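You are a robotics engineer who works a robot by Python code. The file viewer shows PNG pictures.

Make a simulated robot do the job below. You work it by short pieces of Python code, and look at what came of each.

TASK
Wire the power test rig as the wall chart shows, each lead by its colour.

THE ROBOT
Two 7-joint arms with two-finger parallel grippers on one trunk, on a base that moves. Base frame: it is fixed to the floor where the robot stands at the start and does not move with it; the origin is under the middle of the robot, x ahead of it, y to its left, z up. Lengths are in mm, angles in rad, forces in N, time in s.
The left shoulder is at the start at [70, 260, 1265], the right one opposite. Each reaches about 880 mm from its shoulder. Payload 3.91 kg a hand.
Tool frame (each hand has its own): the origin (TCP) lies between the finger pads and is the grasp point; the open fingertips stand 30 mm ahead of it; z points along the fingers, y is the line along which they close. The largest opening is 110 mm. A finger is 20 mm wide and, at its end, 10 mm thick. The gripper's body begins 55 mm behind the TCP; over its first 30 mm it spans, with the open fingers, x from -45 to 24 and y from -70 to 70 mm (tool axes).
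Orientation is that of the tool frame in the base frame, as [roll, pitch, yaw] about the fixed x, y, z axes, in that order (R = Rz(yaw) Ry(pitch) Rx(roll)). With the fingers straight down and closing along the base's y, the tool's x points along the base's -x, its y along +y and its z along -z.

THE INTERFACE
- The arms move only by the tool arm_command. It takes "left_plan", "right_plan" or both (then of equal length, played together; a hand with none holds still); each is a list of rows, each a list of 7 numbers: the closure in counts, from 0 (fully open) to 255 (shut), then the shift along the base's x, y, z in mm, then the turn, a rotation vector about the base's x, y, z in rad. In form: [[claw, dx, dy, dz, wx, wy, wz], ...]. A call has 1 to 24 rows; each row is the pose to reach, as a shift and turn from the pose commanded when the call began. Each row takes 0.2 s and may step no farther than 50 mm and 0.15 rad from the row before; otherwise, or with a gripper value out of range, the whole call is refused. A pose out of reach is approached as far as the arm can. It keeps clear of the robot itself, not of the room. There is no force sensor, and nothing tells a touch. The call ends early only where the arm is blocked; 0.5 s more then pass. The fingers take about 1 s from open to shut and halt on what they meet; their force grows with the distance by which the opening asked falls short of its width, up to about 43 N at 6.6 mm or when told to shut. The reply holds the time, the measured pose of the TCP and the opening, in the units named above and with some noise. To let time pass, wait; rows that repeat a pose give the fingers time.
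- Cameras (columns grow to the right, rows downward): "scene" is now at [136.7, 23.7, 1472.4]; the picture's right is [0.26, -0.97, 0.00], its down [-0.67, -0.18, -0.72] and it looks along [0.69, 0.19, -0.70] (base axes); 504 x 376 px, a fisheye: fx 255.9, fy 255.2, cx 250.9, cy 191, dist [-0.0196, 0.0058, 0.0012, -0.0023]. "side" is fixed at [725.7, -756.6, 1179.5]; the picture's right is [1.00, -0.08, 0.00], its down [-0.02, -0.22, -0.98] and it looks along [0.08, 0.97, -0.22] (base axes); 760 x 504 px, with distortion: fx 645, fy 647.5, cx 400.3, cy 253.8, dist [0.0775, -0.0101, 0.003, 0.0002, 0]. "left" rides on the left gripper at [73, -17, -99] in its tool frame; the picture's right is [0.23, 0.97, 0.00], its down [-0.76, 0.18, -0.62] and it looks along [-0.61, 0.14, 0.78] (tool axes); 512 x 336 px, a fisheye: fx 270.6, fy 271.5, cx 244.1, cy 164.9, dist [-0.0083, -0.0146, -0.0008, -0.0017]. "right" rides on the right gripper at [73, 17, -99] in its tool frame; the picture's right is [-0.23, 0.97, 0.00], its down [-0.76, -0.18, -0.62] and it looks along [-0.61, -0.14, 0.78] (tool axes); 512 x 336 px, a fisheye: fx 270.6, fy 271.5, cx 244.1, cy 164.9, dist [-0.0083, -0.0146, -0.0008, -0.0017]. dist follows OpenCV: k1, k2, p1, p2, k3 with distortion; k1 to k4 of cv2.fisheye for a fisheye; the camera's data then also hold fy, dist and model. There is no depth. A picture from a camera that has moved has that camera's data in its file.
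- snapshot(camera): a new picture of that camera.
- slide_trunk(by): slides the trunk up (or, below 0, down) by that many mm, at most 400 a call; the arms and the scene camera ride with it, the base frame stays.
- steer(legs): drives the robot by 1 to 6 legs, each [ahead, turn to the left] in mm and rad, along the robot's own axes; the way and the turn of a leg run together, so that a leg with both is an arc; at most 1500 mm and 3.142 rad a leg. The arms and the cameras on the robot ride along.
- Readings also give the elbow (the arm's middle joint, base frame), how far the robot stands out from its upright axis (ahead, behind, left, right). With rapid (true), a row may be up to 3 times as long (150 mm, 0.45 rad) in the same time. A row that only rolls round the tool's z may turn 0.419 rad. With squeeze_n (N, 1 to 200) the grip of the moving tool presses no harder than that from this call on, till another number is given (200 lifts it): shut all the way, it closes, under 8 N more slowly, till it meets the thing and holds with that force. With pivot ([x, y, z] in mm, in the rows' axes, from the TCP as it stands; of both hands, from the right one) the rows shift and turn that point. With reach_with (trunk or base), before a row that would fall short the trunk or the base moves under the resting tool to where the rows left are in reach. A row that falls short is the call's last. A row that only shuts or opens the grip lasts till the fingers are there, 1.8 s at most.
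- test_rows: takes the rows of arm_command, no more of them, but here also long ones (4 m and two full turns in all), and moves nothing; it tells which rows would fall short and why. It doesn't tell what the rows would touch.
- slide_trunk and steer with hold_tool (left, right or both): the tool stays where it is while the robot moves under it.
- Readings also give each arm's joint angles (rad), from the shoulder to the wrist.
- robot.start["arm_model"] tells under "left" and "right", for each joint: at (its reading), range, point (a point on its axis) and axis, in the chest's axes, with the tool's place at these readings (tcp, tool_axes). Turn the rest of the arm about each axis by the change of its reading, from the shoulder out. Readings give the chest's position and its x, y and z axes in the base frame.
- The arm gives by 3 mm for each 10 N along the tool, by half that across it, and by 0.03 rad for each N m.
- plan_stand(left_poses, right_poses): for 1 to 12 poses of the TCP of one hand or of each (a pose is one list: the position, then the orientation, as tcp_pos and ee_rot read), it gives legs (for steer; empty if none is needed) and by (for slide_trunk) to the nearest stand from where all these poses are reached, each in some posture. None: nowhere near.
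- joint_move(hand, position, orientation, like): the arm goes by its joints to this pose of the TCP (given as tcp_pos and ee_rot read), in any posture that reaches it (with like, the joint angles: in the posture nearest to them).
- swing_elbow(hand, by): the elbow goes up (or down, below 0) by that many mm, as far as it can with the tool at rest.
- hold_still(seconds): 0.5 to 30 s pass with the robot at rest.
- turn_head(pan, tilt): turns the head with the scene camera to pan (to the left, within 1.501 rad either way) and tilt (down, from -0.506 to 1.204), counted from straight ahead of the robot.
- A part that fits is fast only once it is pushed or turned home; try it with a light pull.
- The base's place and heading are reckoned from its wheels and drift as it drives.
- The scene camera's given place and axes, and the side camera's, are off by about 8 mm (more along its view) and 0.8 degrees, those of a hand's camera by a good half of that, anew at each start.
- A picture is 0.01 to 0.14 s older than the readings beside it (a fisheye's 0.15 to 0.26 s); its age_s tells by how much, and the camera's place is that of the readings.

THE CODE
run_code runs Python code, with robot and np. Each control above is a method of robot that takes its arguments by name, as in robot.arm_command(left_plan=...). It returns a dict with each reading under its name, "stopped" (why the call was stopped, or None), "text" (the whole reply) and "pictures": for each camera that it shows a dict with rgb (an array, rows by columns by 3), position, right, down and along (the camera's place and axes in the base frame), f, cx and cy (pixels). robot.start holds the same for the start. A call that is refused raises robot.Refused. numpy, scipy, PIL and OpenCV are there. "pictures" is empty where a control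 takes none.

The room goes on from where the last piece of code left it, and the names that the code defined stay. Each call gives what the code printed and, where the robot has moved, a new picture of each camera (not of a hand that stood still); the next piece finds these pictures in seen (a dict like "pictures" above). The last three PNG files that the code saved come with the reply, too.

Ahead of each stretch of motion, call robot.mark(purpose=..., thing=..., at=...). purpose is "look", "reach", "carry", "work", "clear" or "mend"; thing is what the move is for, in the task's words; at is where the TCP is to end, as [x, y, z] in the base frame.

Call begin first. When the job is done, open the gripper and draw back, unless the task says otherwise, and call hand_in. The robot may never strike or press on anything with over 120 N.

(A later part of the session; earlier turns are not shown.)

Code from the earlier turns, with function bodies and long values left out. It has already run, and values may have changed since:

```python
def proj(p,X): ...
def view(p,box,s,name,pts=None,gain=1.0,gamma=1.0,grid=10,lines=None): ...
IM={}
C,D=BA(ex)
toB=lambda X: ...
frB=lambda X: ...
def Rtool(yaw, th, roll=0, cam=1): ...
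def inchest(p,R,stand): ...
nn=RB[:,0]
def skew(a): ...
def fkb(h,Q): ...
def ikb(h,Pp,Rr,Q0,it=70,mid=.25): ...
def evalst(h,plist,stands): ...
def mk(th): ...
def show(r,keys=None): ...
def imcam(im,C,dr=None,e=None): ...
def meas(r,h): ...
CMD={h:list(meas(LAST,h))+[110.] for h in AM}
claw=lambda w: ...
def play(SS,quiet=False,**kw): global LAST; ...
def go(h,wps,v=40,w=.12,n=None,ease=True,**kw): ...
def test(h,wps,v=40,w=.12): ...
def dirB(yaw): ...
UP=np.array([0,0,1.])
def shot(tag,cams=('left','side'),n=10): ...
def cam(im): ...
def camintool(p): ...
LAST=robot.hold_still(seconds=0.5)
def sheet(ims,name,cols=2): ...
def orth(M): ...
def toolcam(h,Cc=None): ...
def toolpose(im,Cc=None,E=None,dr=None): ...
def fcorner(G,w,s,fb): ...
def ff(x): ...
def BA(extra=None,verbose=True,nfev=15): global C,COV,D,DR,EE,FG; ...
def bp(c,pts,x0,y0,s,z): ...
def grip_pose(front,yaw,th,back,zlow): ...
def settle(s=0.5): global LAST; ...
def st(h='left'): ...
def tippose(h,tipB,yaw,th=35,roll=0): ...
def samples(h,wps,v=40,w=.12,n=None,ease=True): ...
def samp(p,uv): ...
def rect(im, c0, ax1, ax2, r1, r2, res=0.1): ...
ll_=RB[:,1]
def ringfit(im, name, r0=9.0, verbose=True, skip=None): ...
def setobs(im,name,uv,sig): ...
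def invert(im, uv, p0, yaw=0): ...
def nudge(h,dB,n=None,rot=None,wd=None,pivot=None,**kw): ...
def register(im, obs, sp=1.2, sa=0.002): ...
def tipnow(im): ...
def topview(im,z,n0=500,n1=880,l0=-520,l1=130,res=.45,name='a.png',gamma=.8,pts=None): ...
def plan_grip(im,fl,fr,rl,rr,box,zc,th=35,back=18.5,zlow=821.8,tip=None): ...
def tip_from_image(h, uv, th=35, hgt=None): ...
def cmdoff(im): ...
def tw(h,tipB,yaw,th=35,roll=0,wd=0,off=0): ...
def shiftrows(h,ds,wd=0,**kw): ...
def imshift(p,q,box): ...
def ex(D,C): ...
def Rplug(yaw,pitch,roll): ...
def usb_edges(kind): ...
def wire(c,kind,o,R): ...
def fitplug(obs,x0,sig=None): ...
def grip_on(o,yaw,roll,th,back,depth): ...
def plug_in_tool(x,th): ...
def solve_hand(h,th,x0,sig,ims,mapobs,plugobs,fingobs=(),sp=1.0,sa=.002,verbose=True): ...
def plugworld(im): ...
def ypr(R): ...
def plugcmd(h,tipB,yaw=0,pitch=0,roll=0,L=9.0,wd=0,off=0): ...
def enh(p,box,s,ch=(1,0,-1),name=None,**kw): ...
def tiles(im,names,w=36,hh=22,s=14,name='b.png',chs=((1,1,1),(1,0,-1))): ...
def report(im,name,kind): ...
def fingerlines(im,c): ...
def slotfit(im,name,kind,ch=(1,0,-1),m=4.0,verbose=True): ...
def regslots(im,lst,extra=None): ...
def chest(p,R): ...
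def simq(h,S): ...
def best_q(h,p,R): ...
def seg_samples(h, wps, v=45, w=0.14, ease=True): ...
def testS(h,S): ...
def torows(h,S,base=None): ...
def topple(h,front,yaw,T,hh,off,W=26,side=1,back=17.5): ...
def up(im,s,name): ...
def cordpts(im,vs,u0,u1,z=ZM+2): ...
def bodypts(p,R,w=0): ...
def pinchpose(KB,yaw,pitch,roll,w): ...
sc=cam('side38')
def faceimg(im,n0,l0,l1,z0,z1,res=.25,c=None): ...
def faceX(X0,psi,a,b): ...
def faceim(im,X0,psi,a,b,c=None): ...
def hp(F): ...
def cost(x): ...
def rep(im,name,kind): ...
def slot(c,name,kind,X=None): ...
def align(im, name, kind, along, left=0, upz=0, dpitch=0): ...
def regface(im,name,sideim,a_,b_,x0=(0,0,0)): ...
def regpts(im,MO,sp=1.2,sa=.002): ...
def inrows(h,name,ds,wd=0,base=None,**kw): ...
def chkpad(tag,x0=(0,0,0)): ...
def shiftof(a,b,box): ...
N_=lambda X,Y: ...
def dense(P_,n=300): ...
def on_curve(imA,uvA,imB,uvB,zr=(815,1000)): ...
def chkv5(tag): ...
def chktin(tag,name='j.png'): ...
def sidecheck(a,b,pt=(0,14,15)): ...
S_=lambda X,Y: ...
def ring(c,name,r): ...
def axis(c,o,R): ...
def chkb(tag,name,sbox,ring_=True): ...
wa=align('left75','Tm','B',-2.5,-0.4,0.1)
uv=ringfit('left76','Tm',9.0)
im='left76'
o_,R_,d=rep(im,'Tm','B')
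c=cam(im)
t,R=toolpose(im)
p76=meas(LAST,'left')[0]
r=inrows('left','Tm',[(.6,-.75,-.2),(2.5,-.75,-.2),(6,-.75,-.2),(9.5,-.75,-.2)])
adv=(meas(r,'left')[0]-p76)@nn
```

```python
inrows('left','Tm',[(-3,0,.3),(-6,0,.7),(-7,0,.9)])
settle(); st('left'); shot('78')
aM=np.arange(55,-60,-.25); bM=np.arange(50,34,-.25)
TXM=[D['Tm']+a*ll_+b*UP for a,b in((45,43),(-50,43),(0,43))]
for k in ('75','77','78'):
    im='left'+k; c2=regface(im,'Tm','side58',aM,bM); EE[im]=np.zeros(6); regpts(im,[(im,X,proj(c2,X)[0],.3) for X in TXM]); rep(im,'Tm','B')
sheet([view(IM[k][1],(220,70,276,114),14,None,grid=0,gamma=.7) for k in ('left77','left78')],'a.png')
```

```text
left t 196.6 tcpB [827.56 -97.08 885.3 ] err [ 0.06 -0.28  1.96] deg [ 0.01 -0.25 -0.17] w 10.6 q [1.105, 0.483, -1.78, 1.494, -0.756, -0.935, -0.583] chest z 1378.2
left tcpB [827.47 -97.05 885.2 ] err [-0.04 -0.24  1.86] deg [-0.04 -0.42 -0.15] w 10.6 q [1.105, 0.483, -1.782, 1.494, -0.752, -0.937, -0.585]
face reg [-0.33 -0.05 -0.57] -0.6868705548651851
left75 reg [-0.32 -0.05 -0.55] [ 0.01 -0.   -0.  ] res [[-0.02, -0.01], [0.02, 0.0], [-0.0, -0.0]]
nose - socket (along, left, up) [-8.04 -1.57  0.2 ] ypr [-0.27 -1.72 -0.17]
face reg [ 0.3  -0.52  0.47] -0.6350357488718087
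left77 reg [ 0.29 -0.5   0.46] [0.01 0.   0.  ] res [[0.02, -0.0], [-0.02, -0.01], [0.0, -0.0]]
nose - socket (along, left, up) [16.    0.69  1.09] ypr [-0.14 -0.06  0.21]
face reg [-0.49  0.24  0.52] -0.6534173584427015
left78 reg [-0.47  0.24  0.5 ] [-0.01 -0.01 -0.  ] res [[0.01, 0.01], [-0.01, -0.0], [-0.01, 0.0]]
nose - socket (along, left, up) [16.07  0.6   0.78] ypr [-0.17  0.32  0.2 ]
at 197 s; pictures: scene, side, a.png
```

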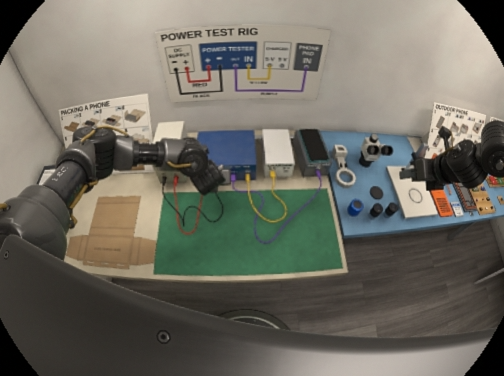

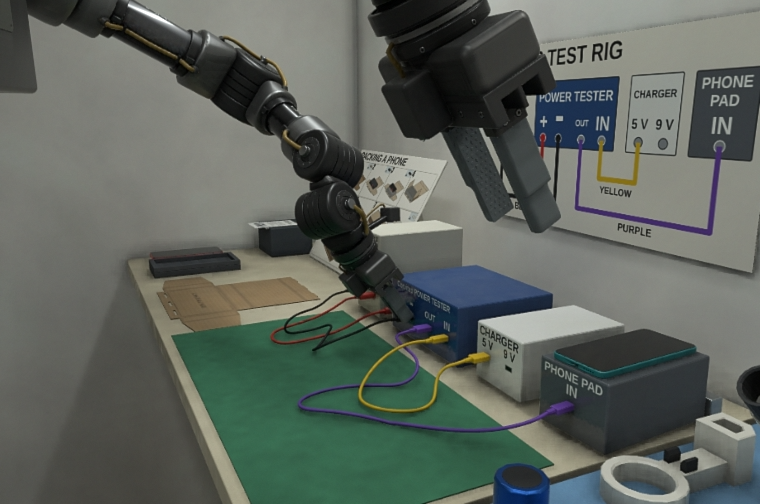

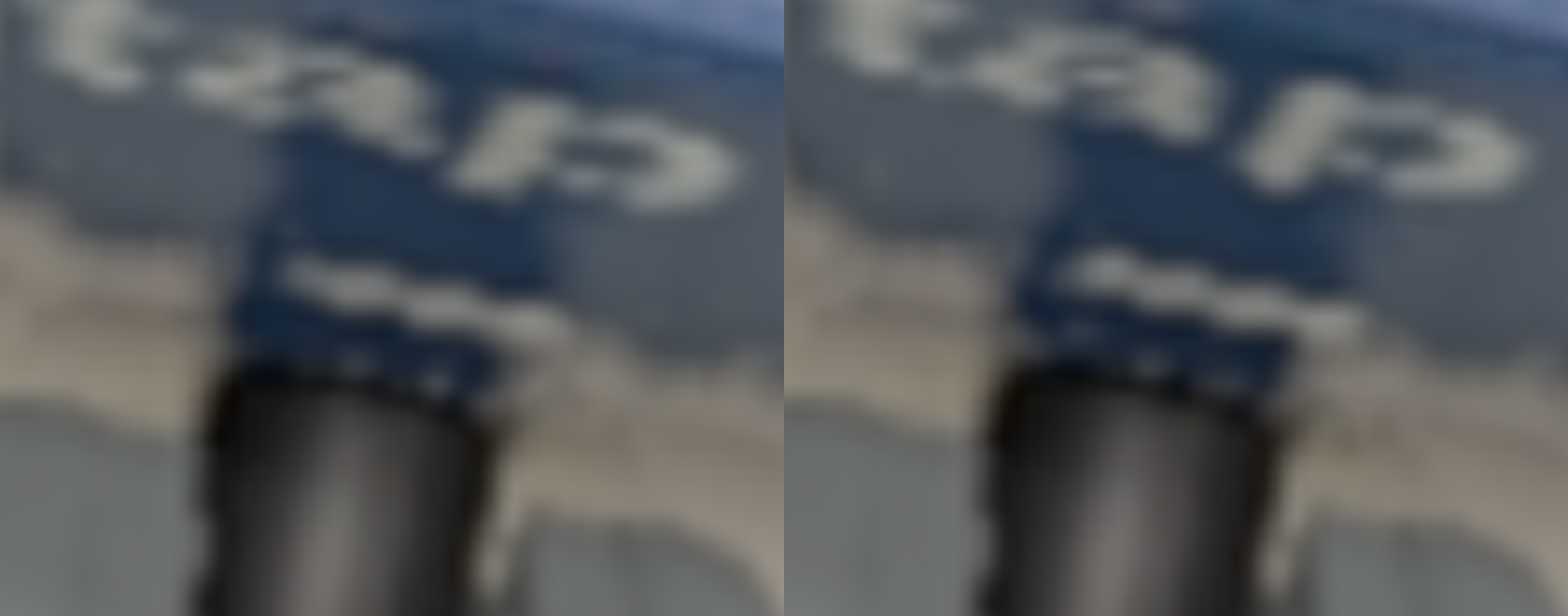

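```python
p,R,_=CMD['left']; p=p+1.1*nn+0.5*UP
wf=[(p-35*R[:,2],R,24),(frB([745,-60,1040]),Rtool(0,35),50)]
r=test('left',wf,45,.13)
robot.mark(purpose='clear',thing='black lead, second plug',at=wf[-1][0].round(0).tolist())
play({'left':[(p,R,0),(p,R,24)]})
go('left',wf,v=42); settle(1.0); st('left'); st('right')
shot('79',cams=('left','side','scene','right'))
view(IM['side79'][1],(255,265,615,450),5.4,'a.png',grid=0,gamma=.8); up('left79',3,'b.png'); view(IM['scene79'][1],(130,20,370,290),5,'c.png',grid=0,gamma=.85)
```

```text
6 every row is in reach
left t 197.9 tcpB [828.42 -97.11 883.7 ] err [-0.19 -0.3  -0.14] deg [-0.04  0.21 -0.21] w 24.2 q [1.103, 0.482, -1.777, 1.491, -0.761, -0.929, -0.581] chest z 1377.9
left t 199.5 tcpB [ 744.32  -58.9  1040.  ] err [-0.68  1.1   0.  ] deg [-0.12  0.05 -0.28] w 50.2 q [1.55, 0.485, -2.018, 2.161, -1.44, -0.84, 0.428] chest z 1379.4
left tcpB [ 744.32  -58.9  1039.9 ] err [-0.68  1.1  -0.1 ] deg [ 0.03  0.11 -0.18] w 50.2 q [1.55, 0.483, -2.019, 2.159, -1.442, -0.838, 0.429]
right tcpB [ 650.6 -621.5 1134.3] err [ 0.6 -1.5 -0.7] deg [-0.08  0.03  0.16] w 40.2 q [1.923, 0.949, -2.135, 2.105, -0.883, -0.356, -0.763]
at 200 s; pictures: scene, left, side, a.png, b.png, c.png
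```

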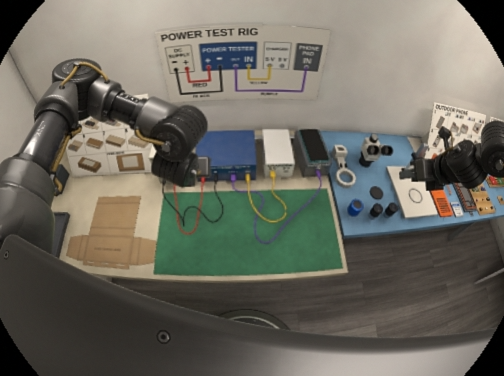

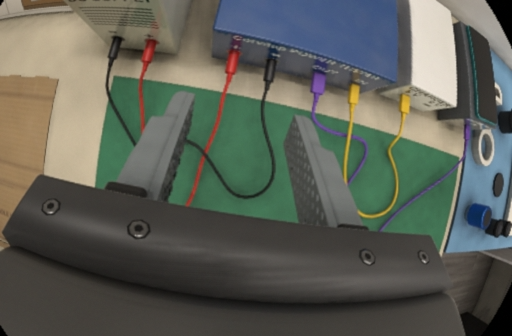

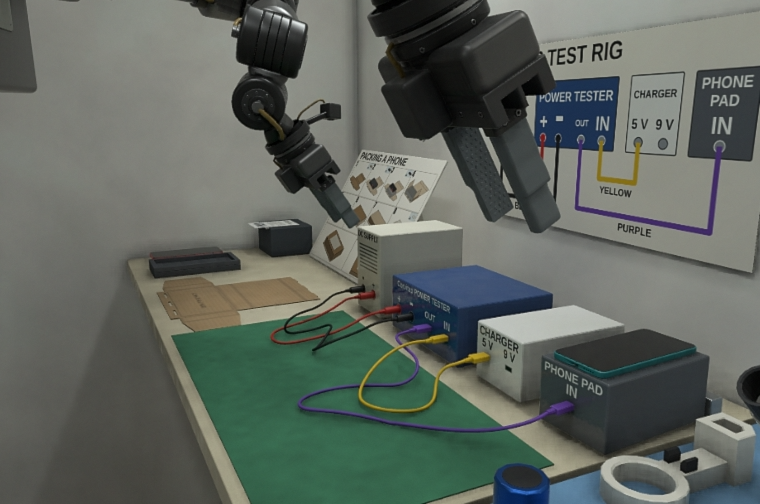

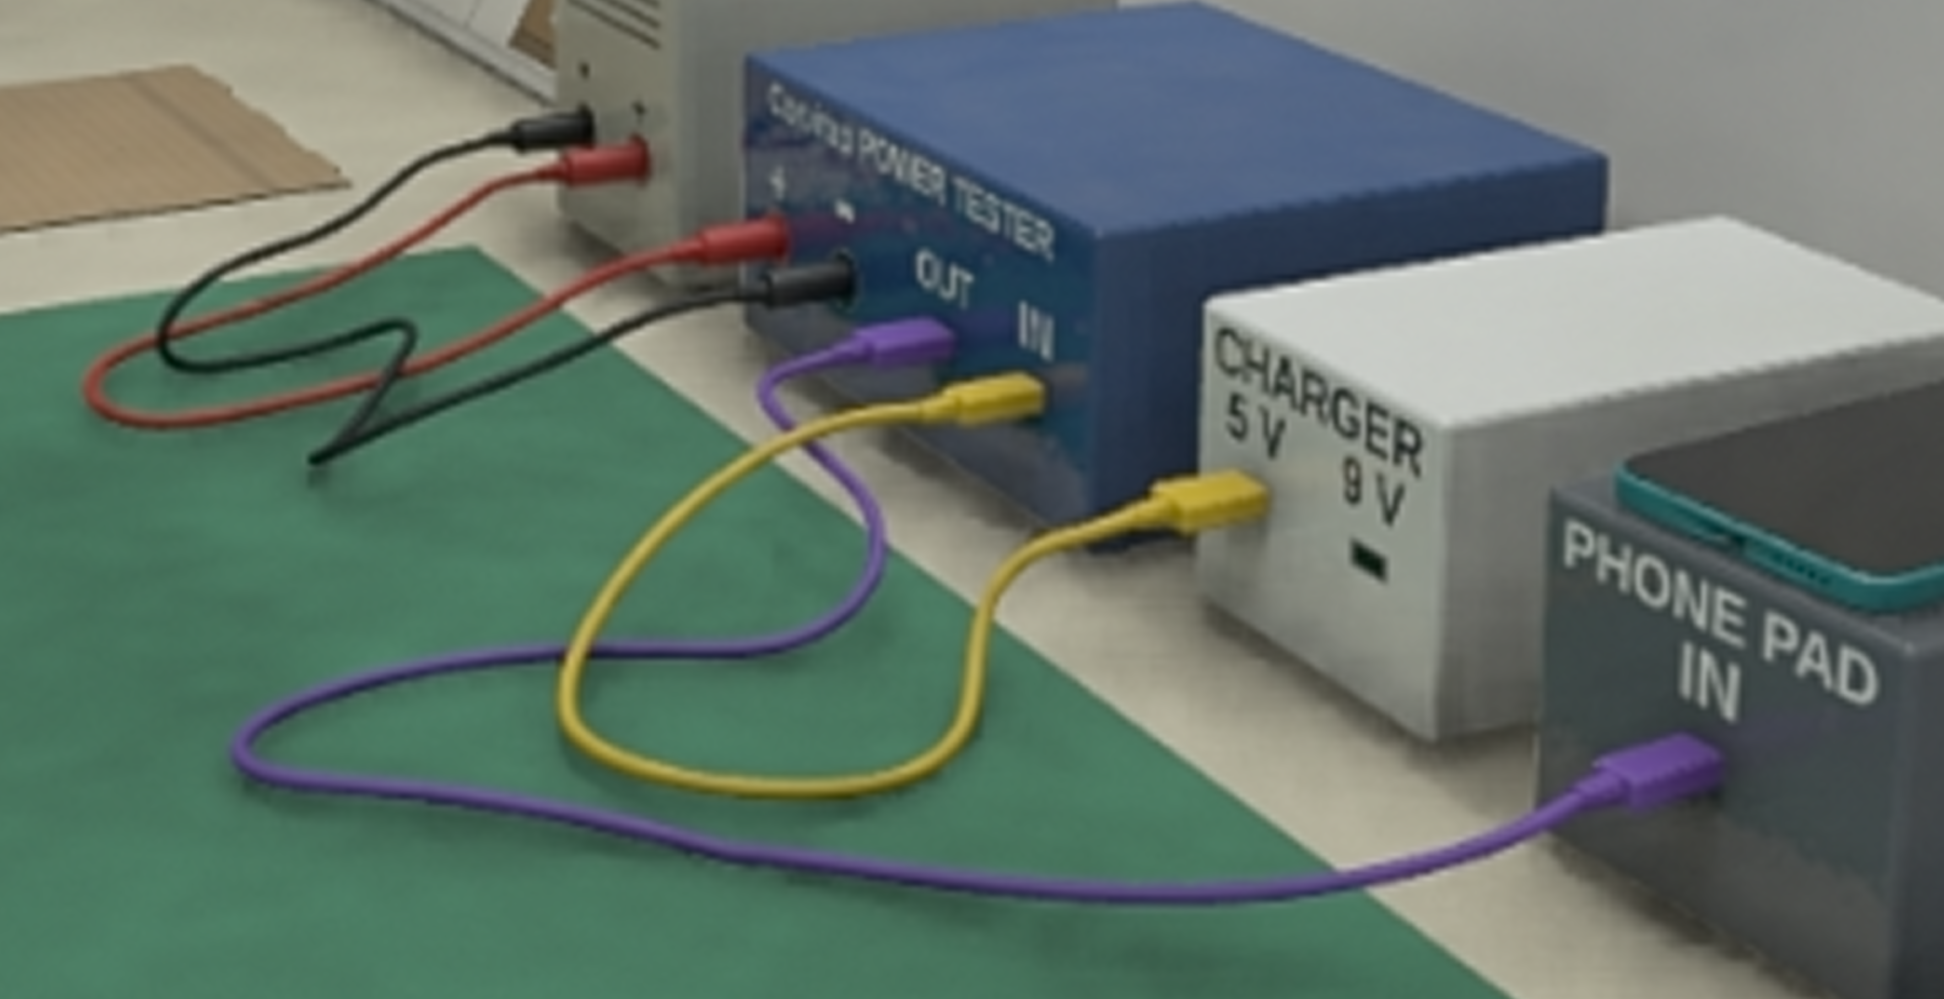

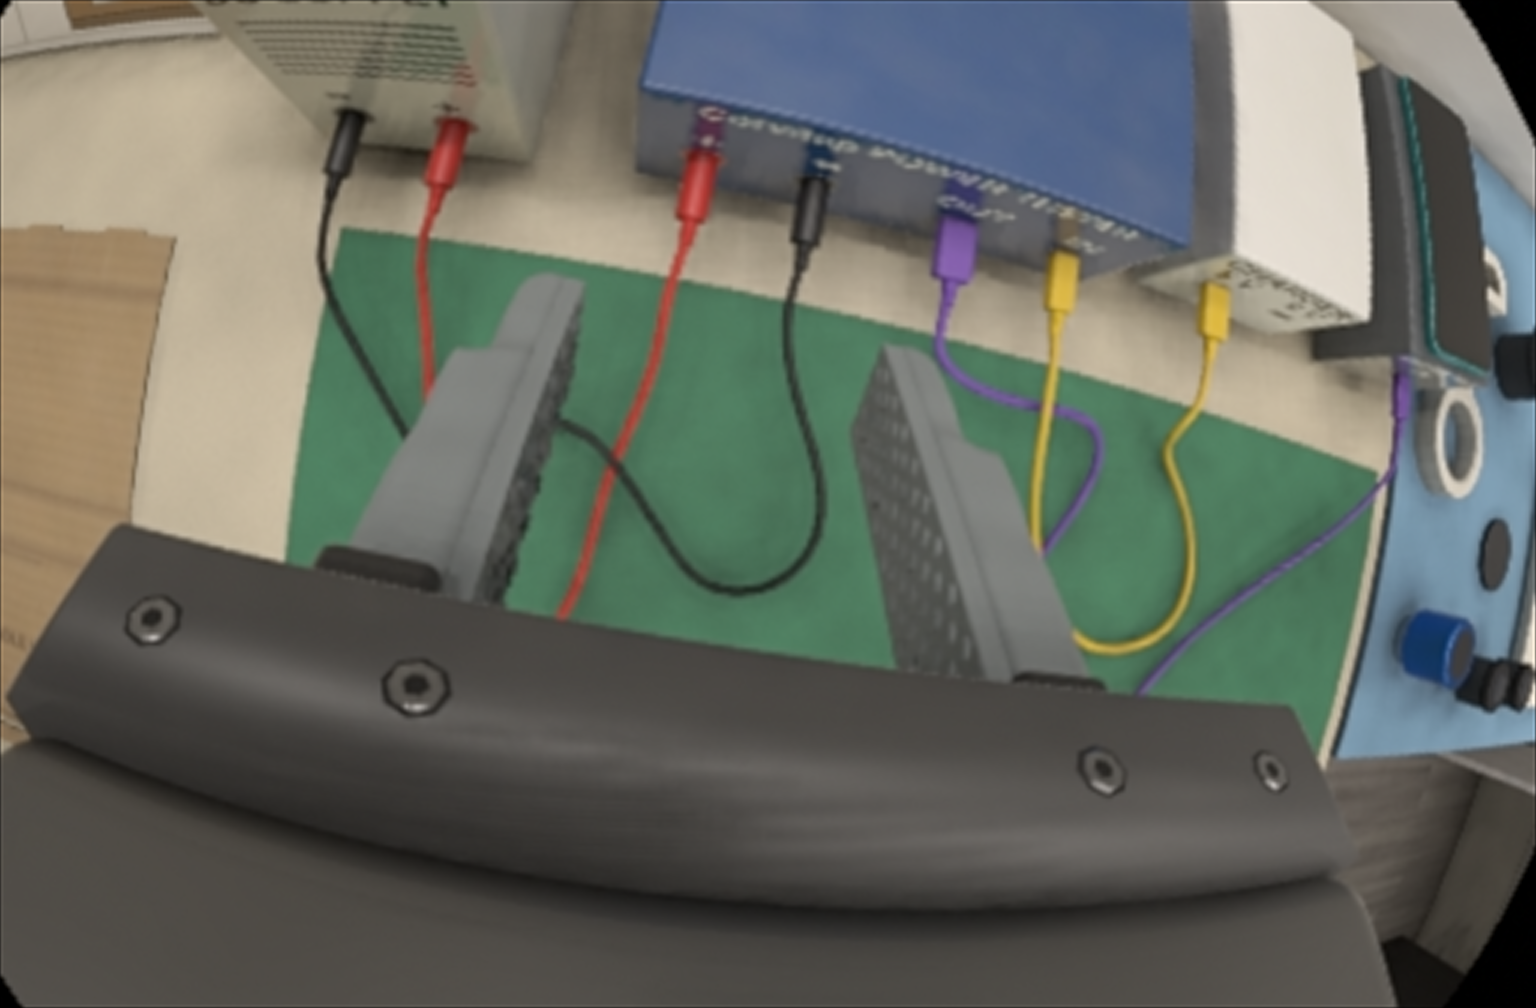

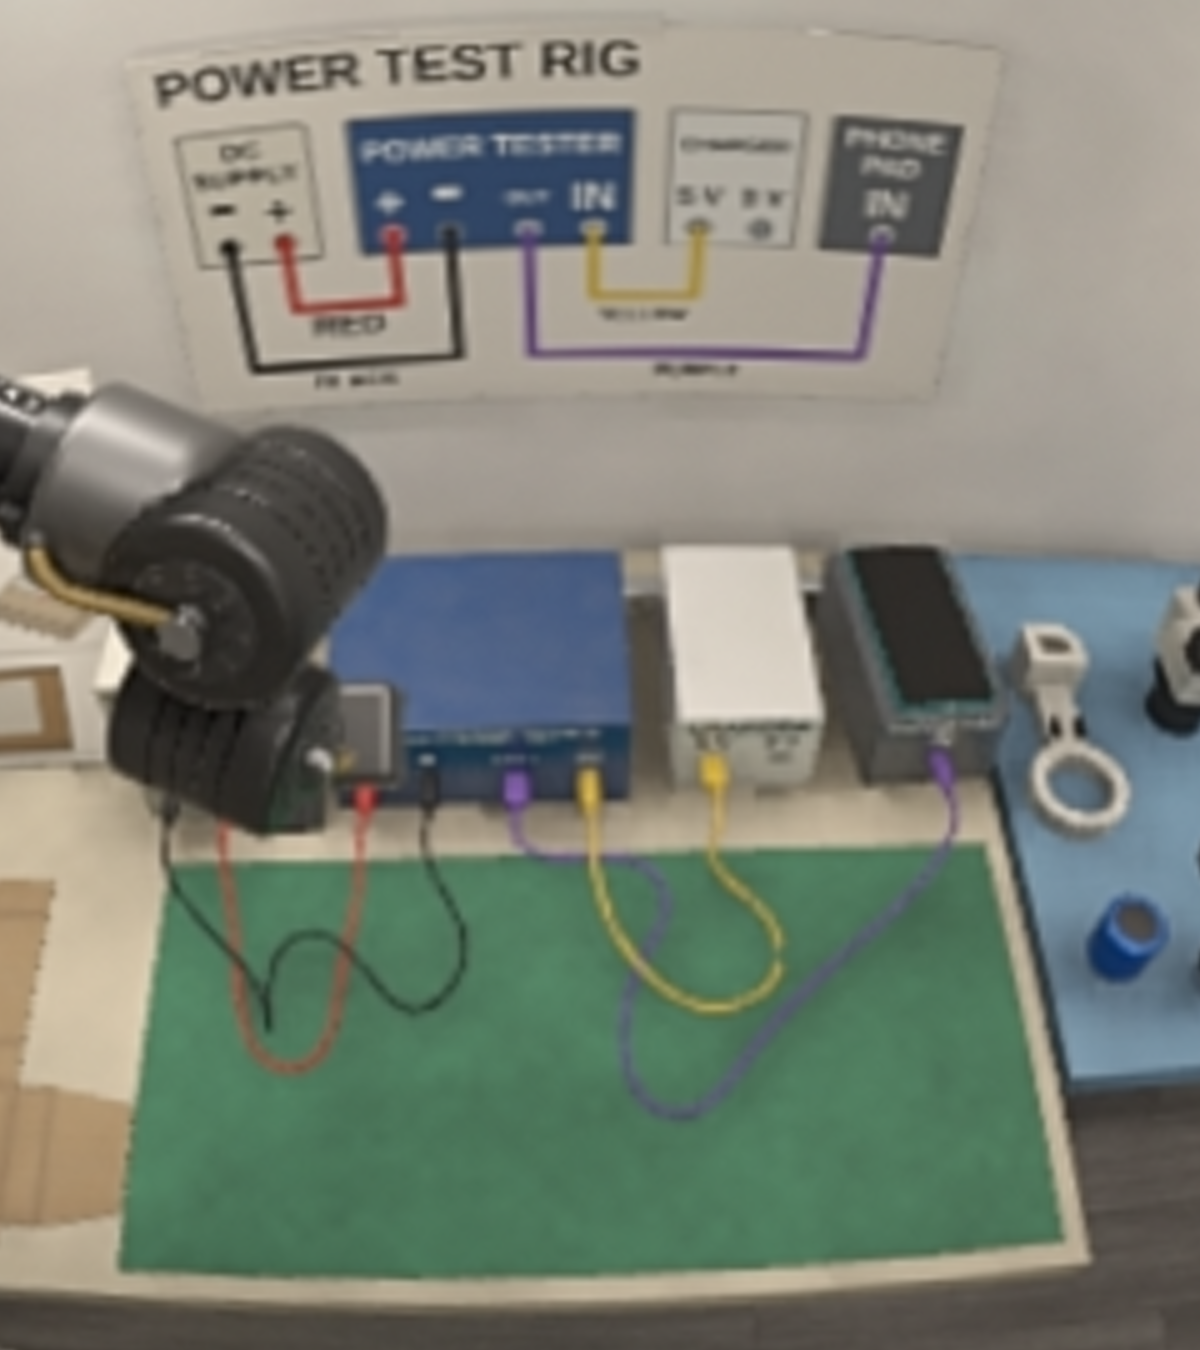

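Request:
hand_in()

```text
Handed in.
```

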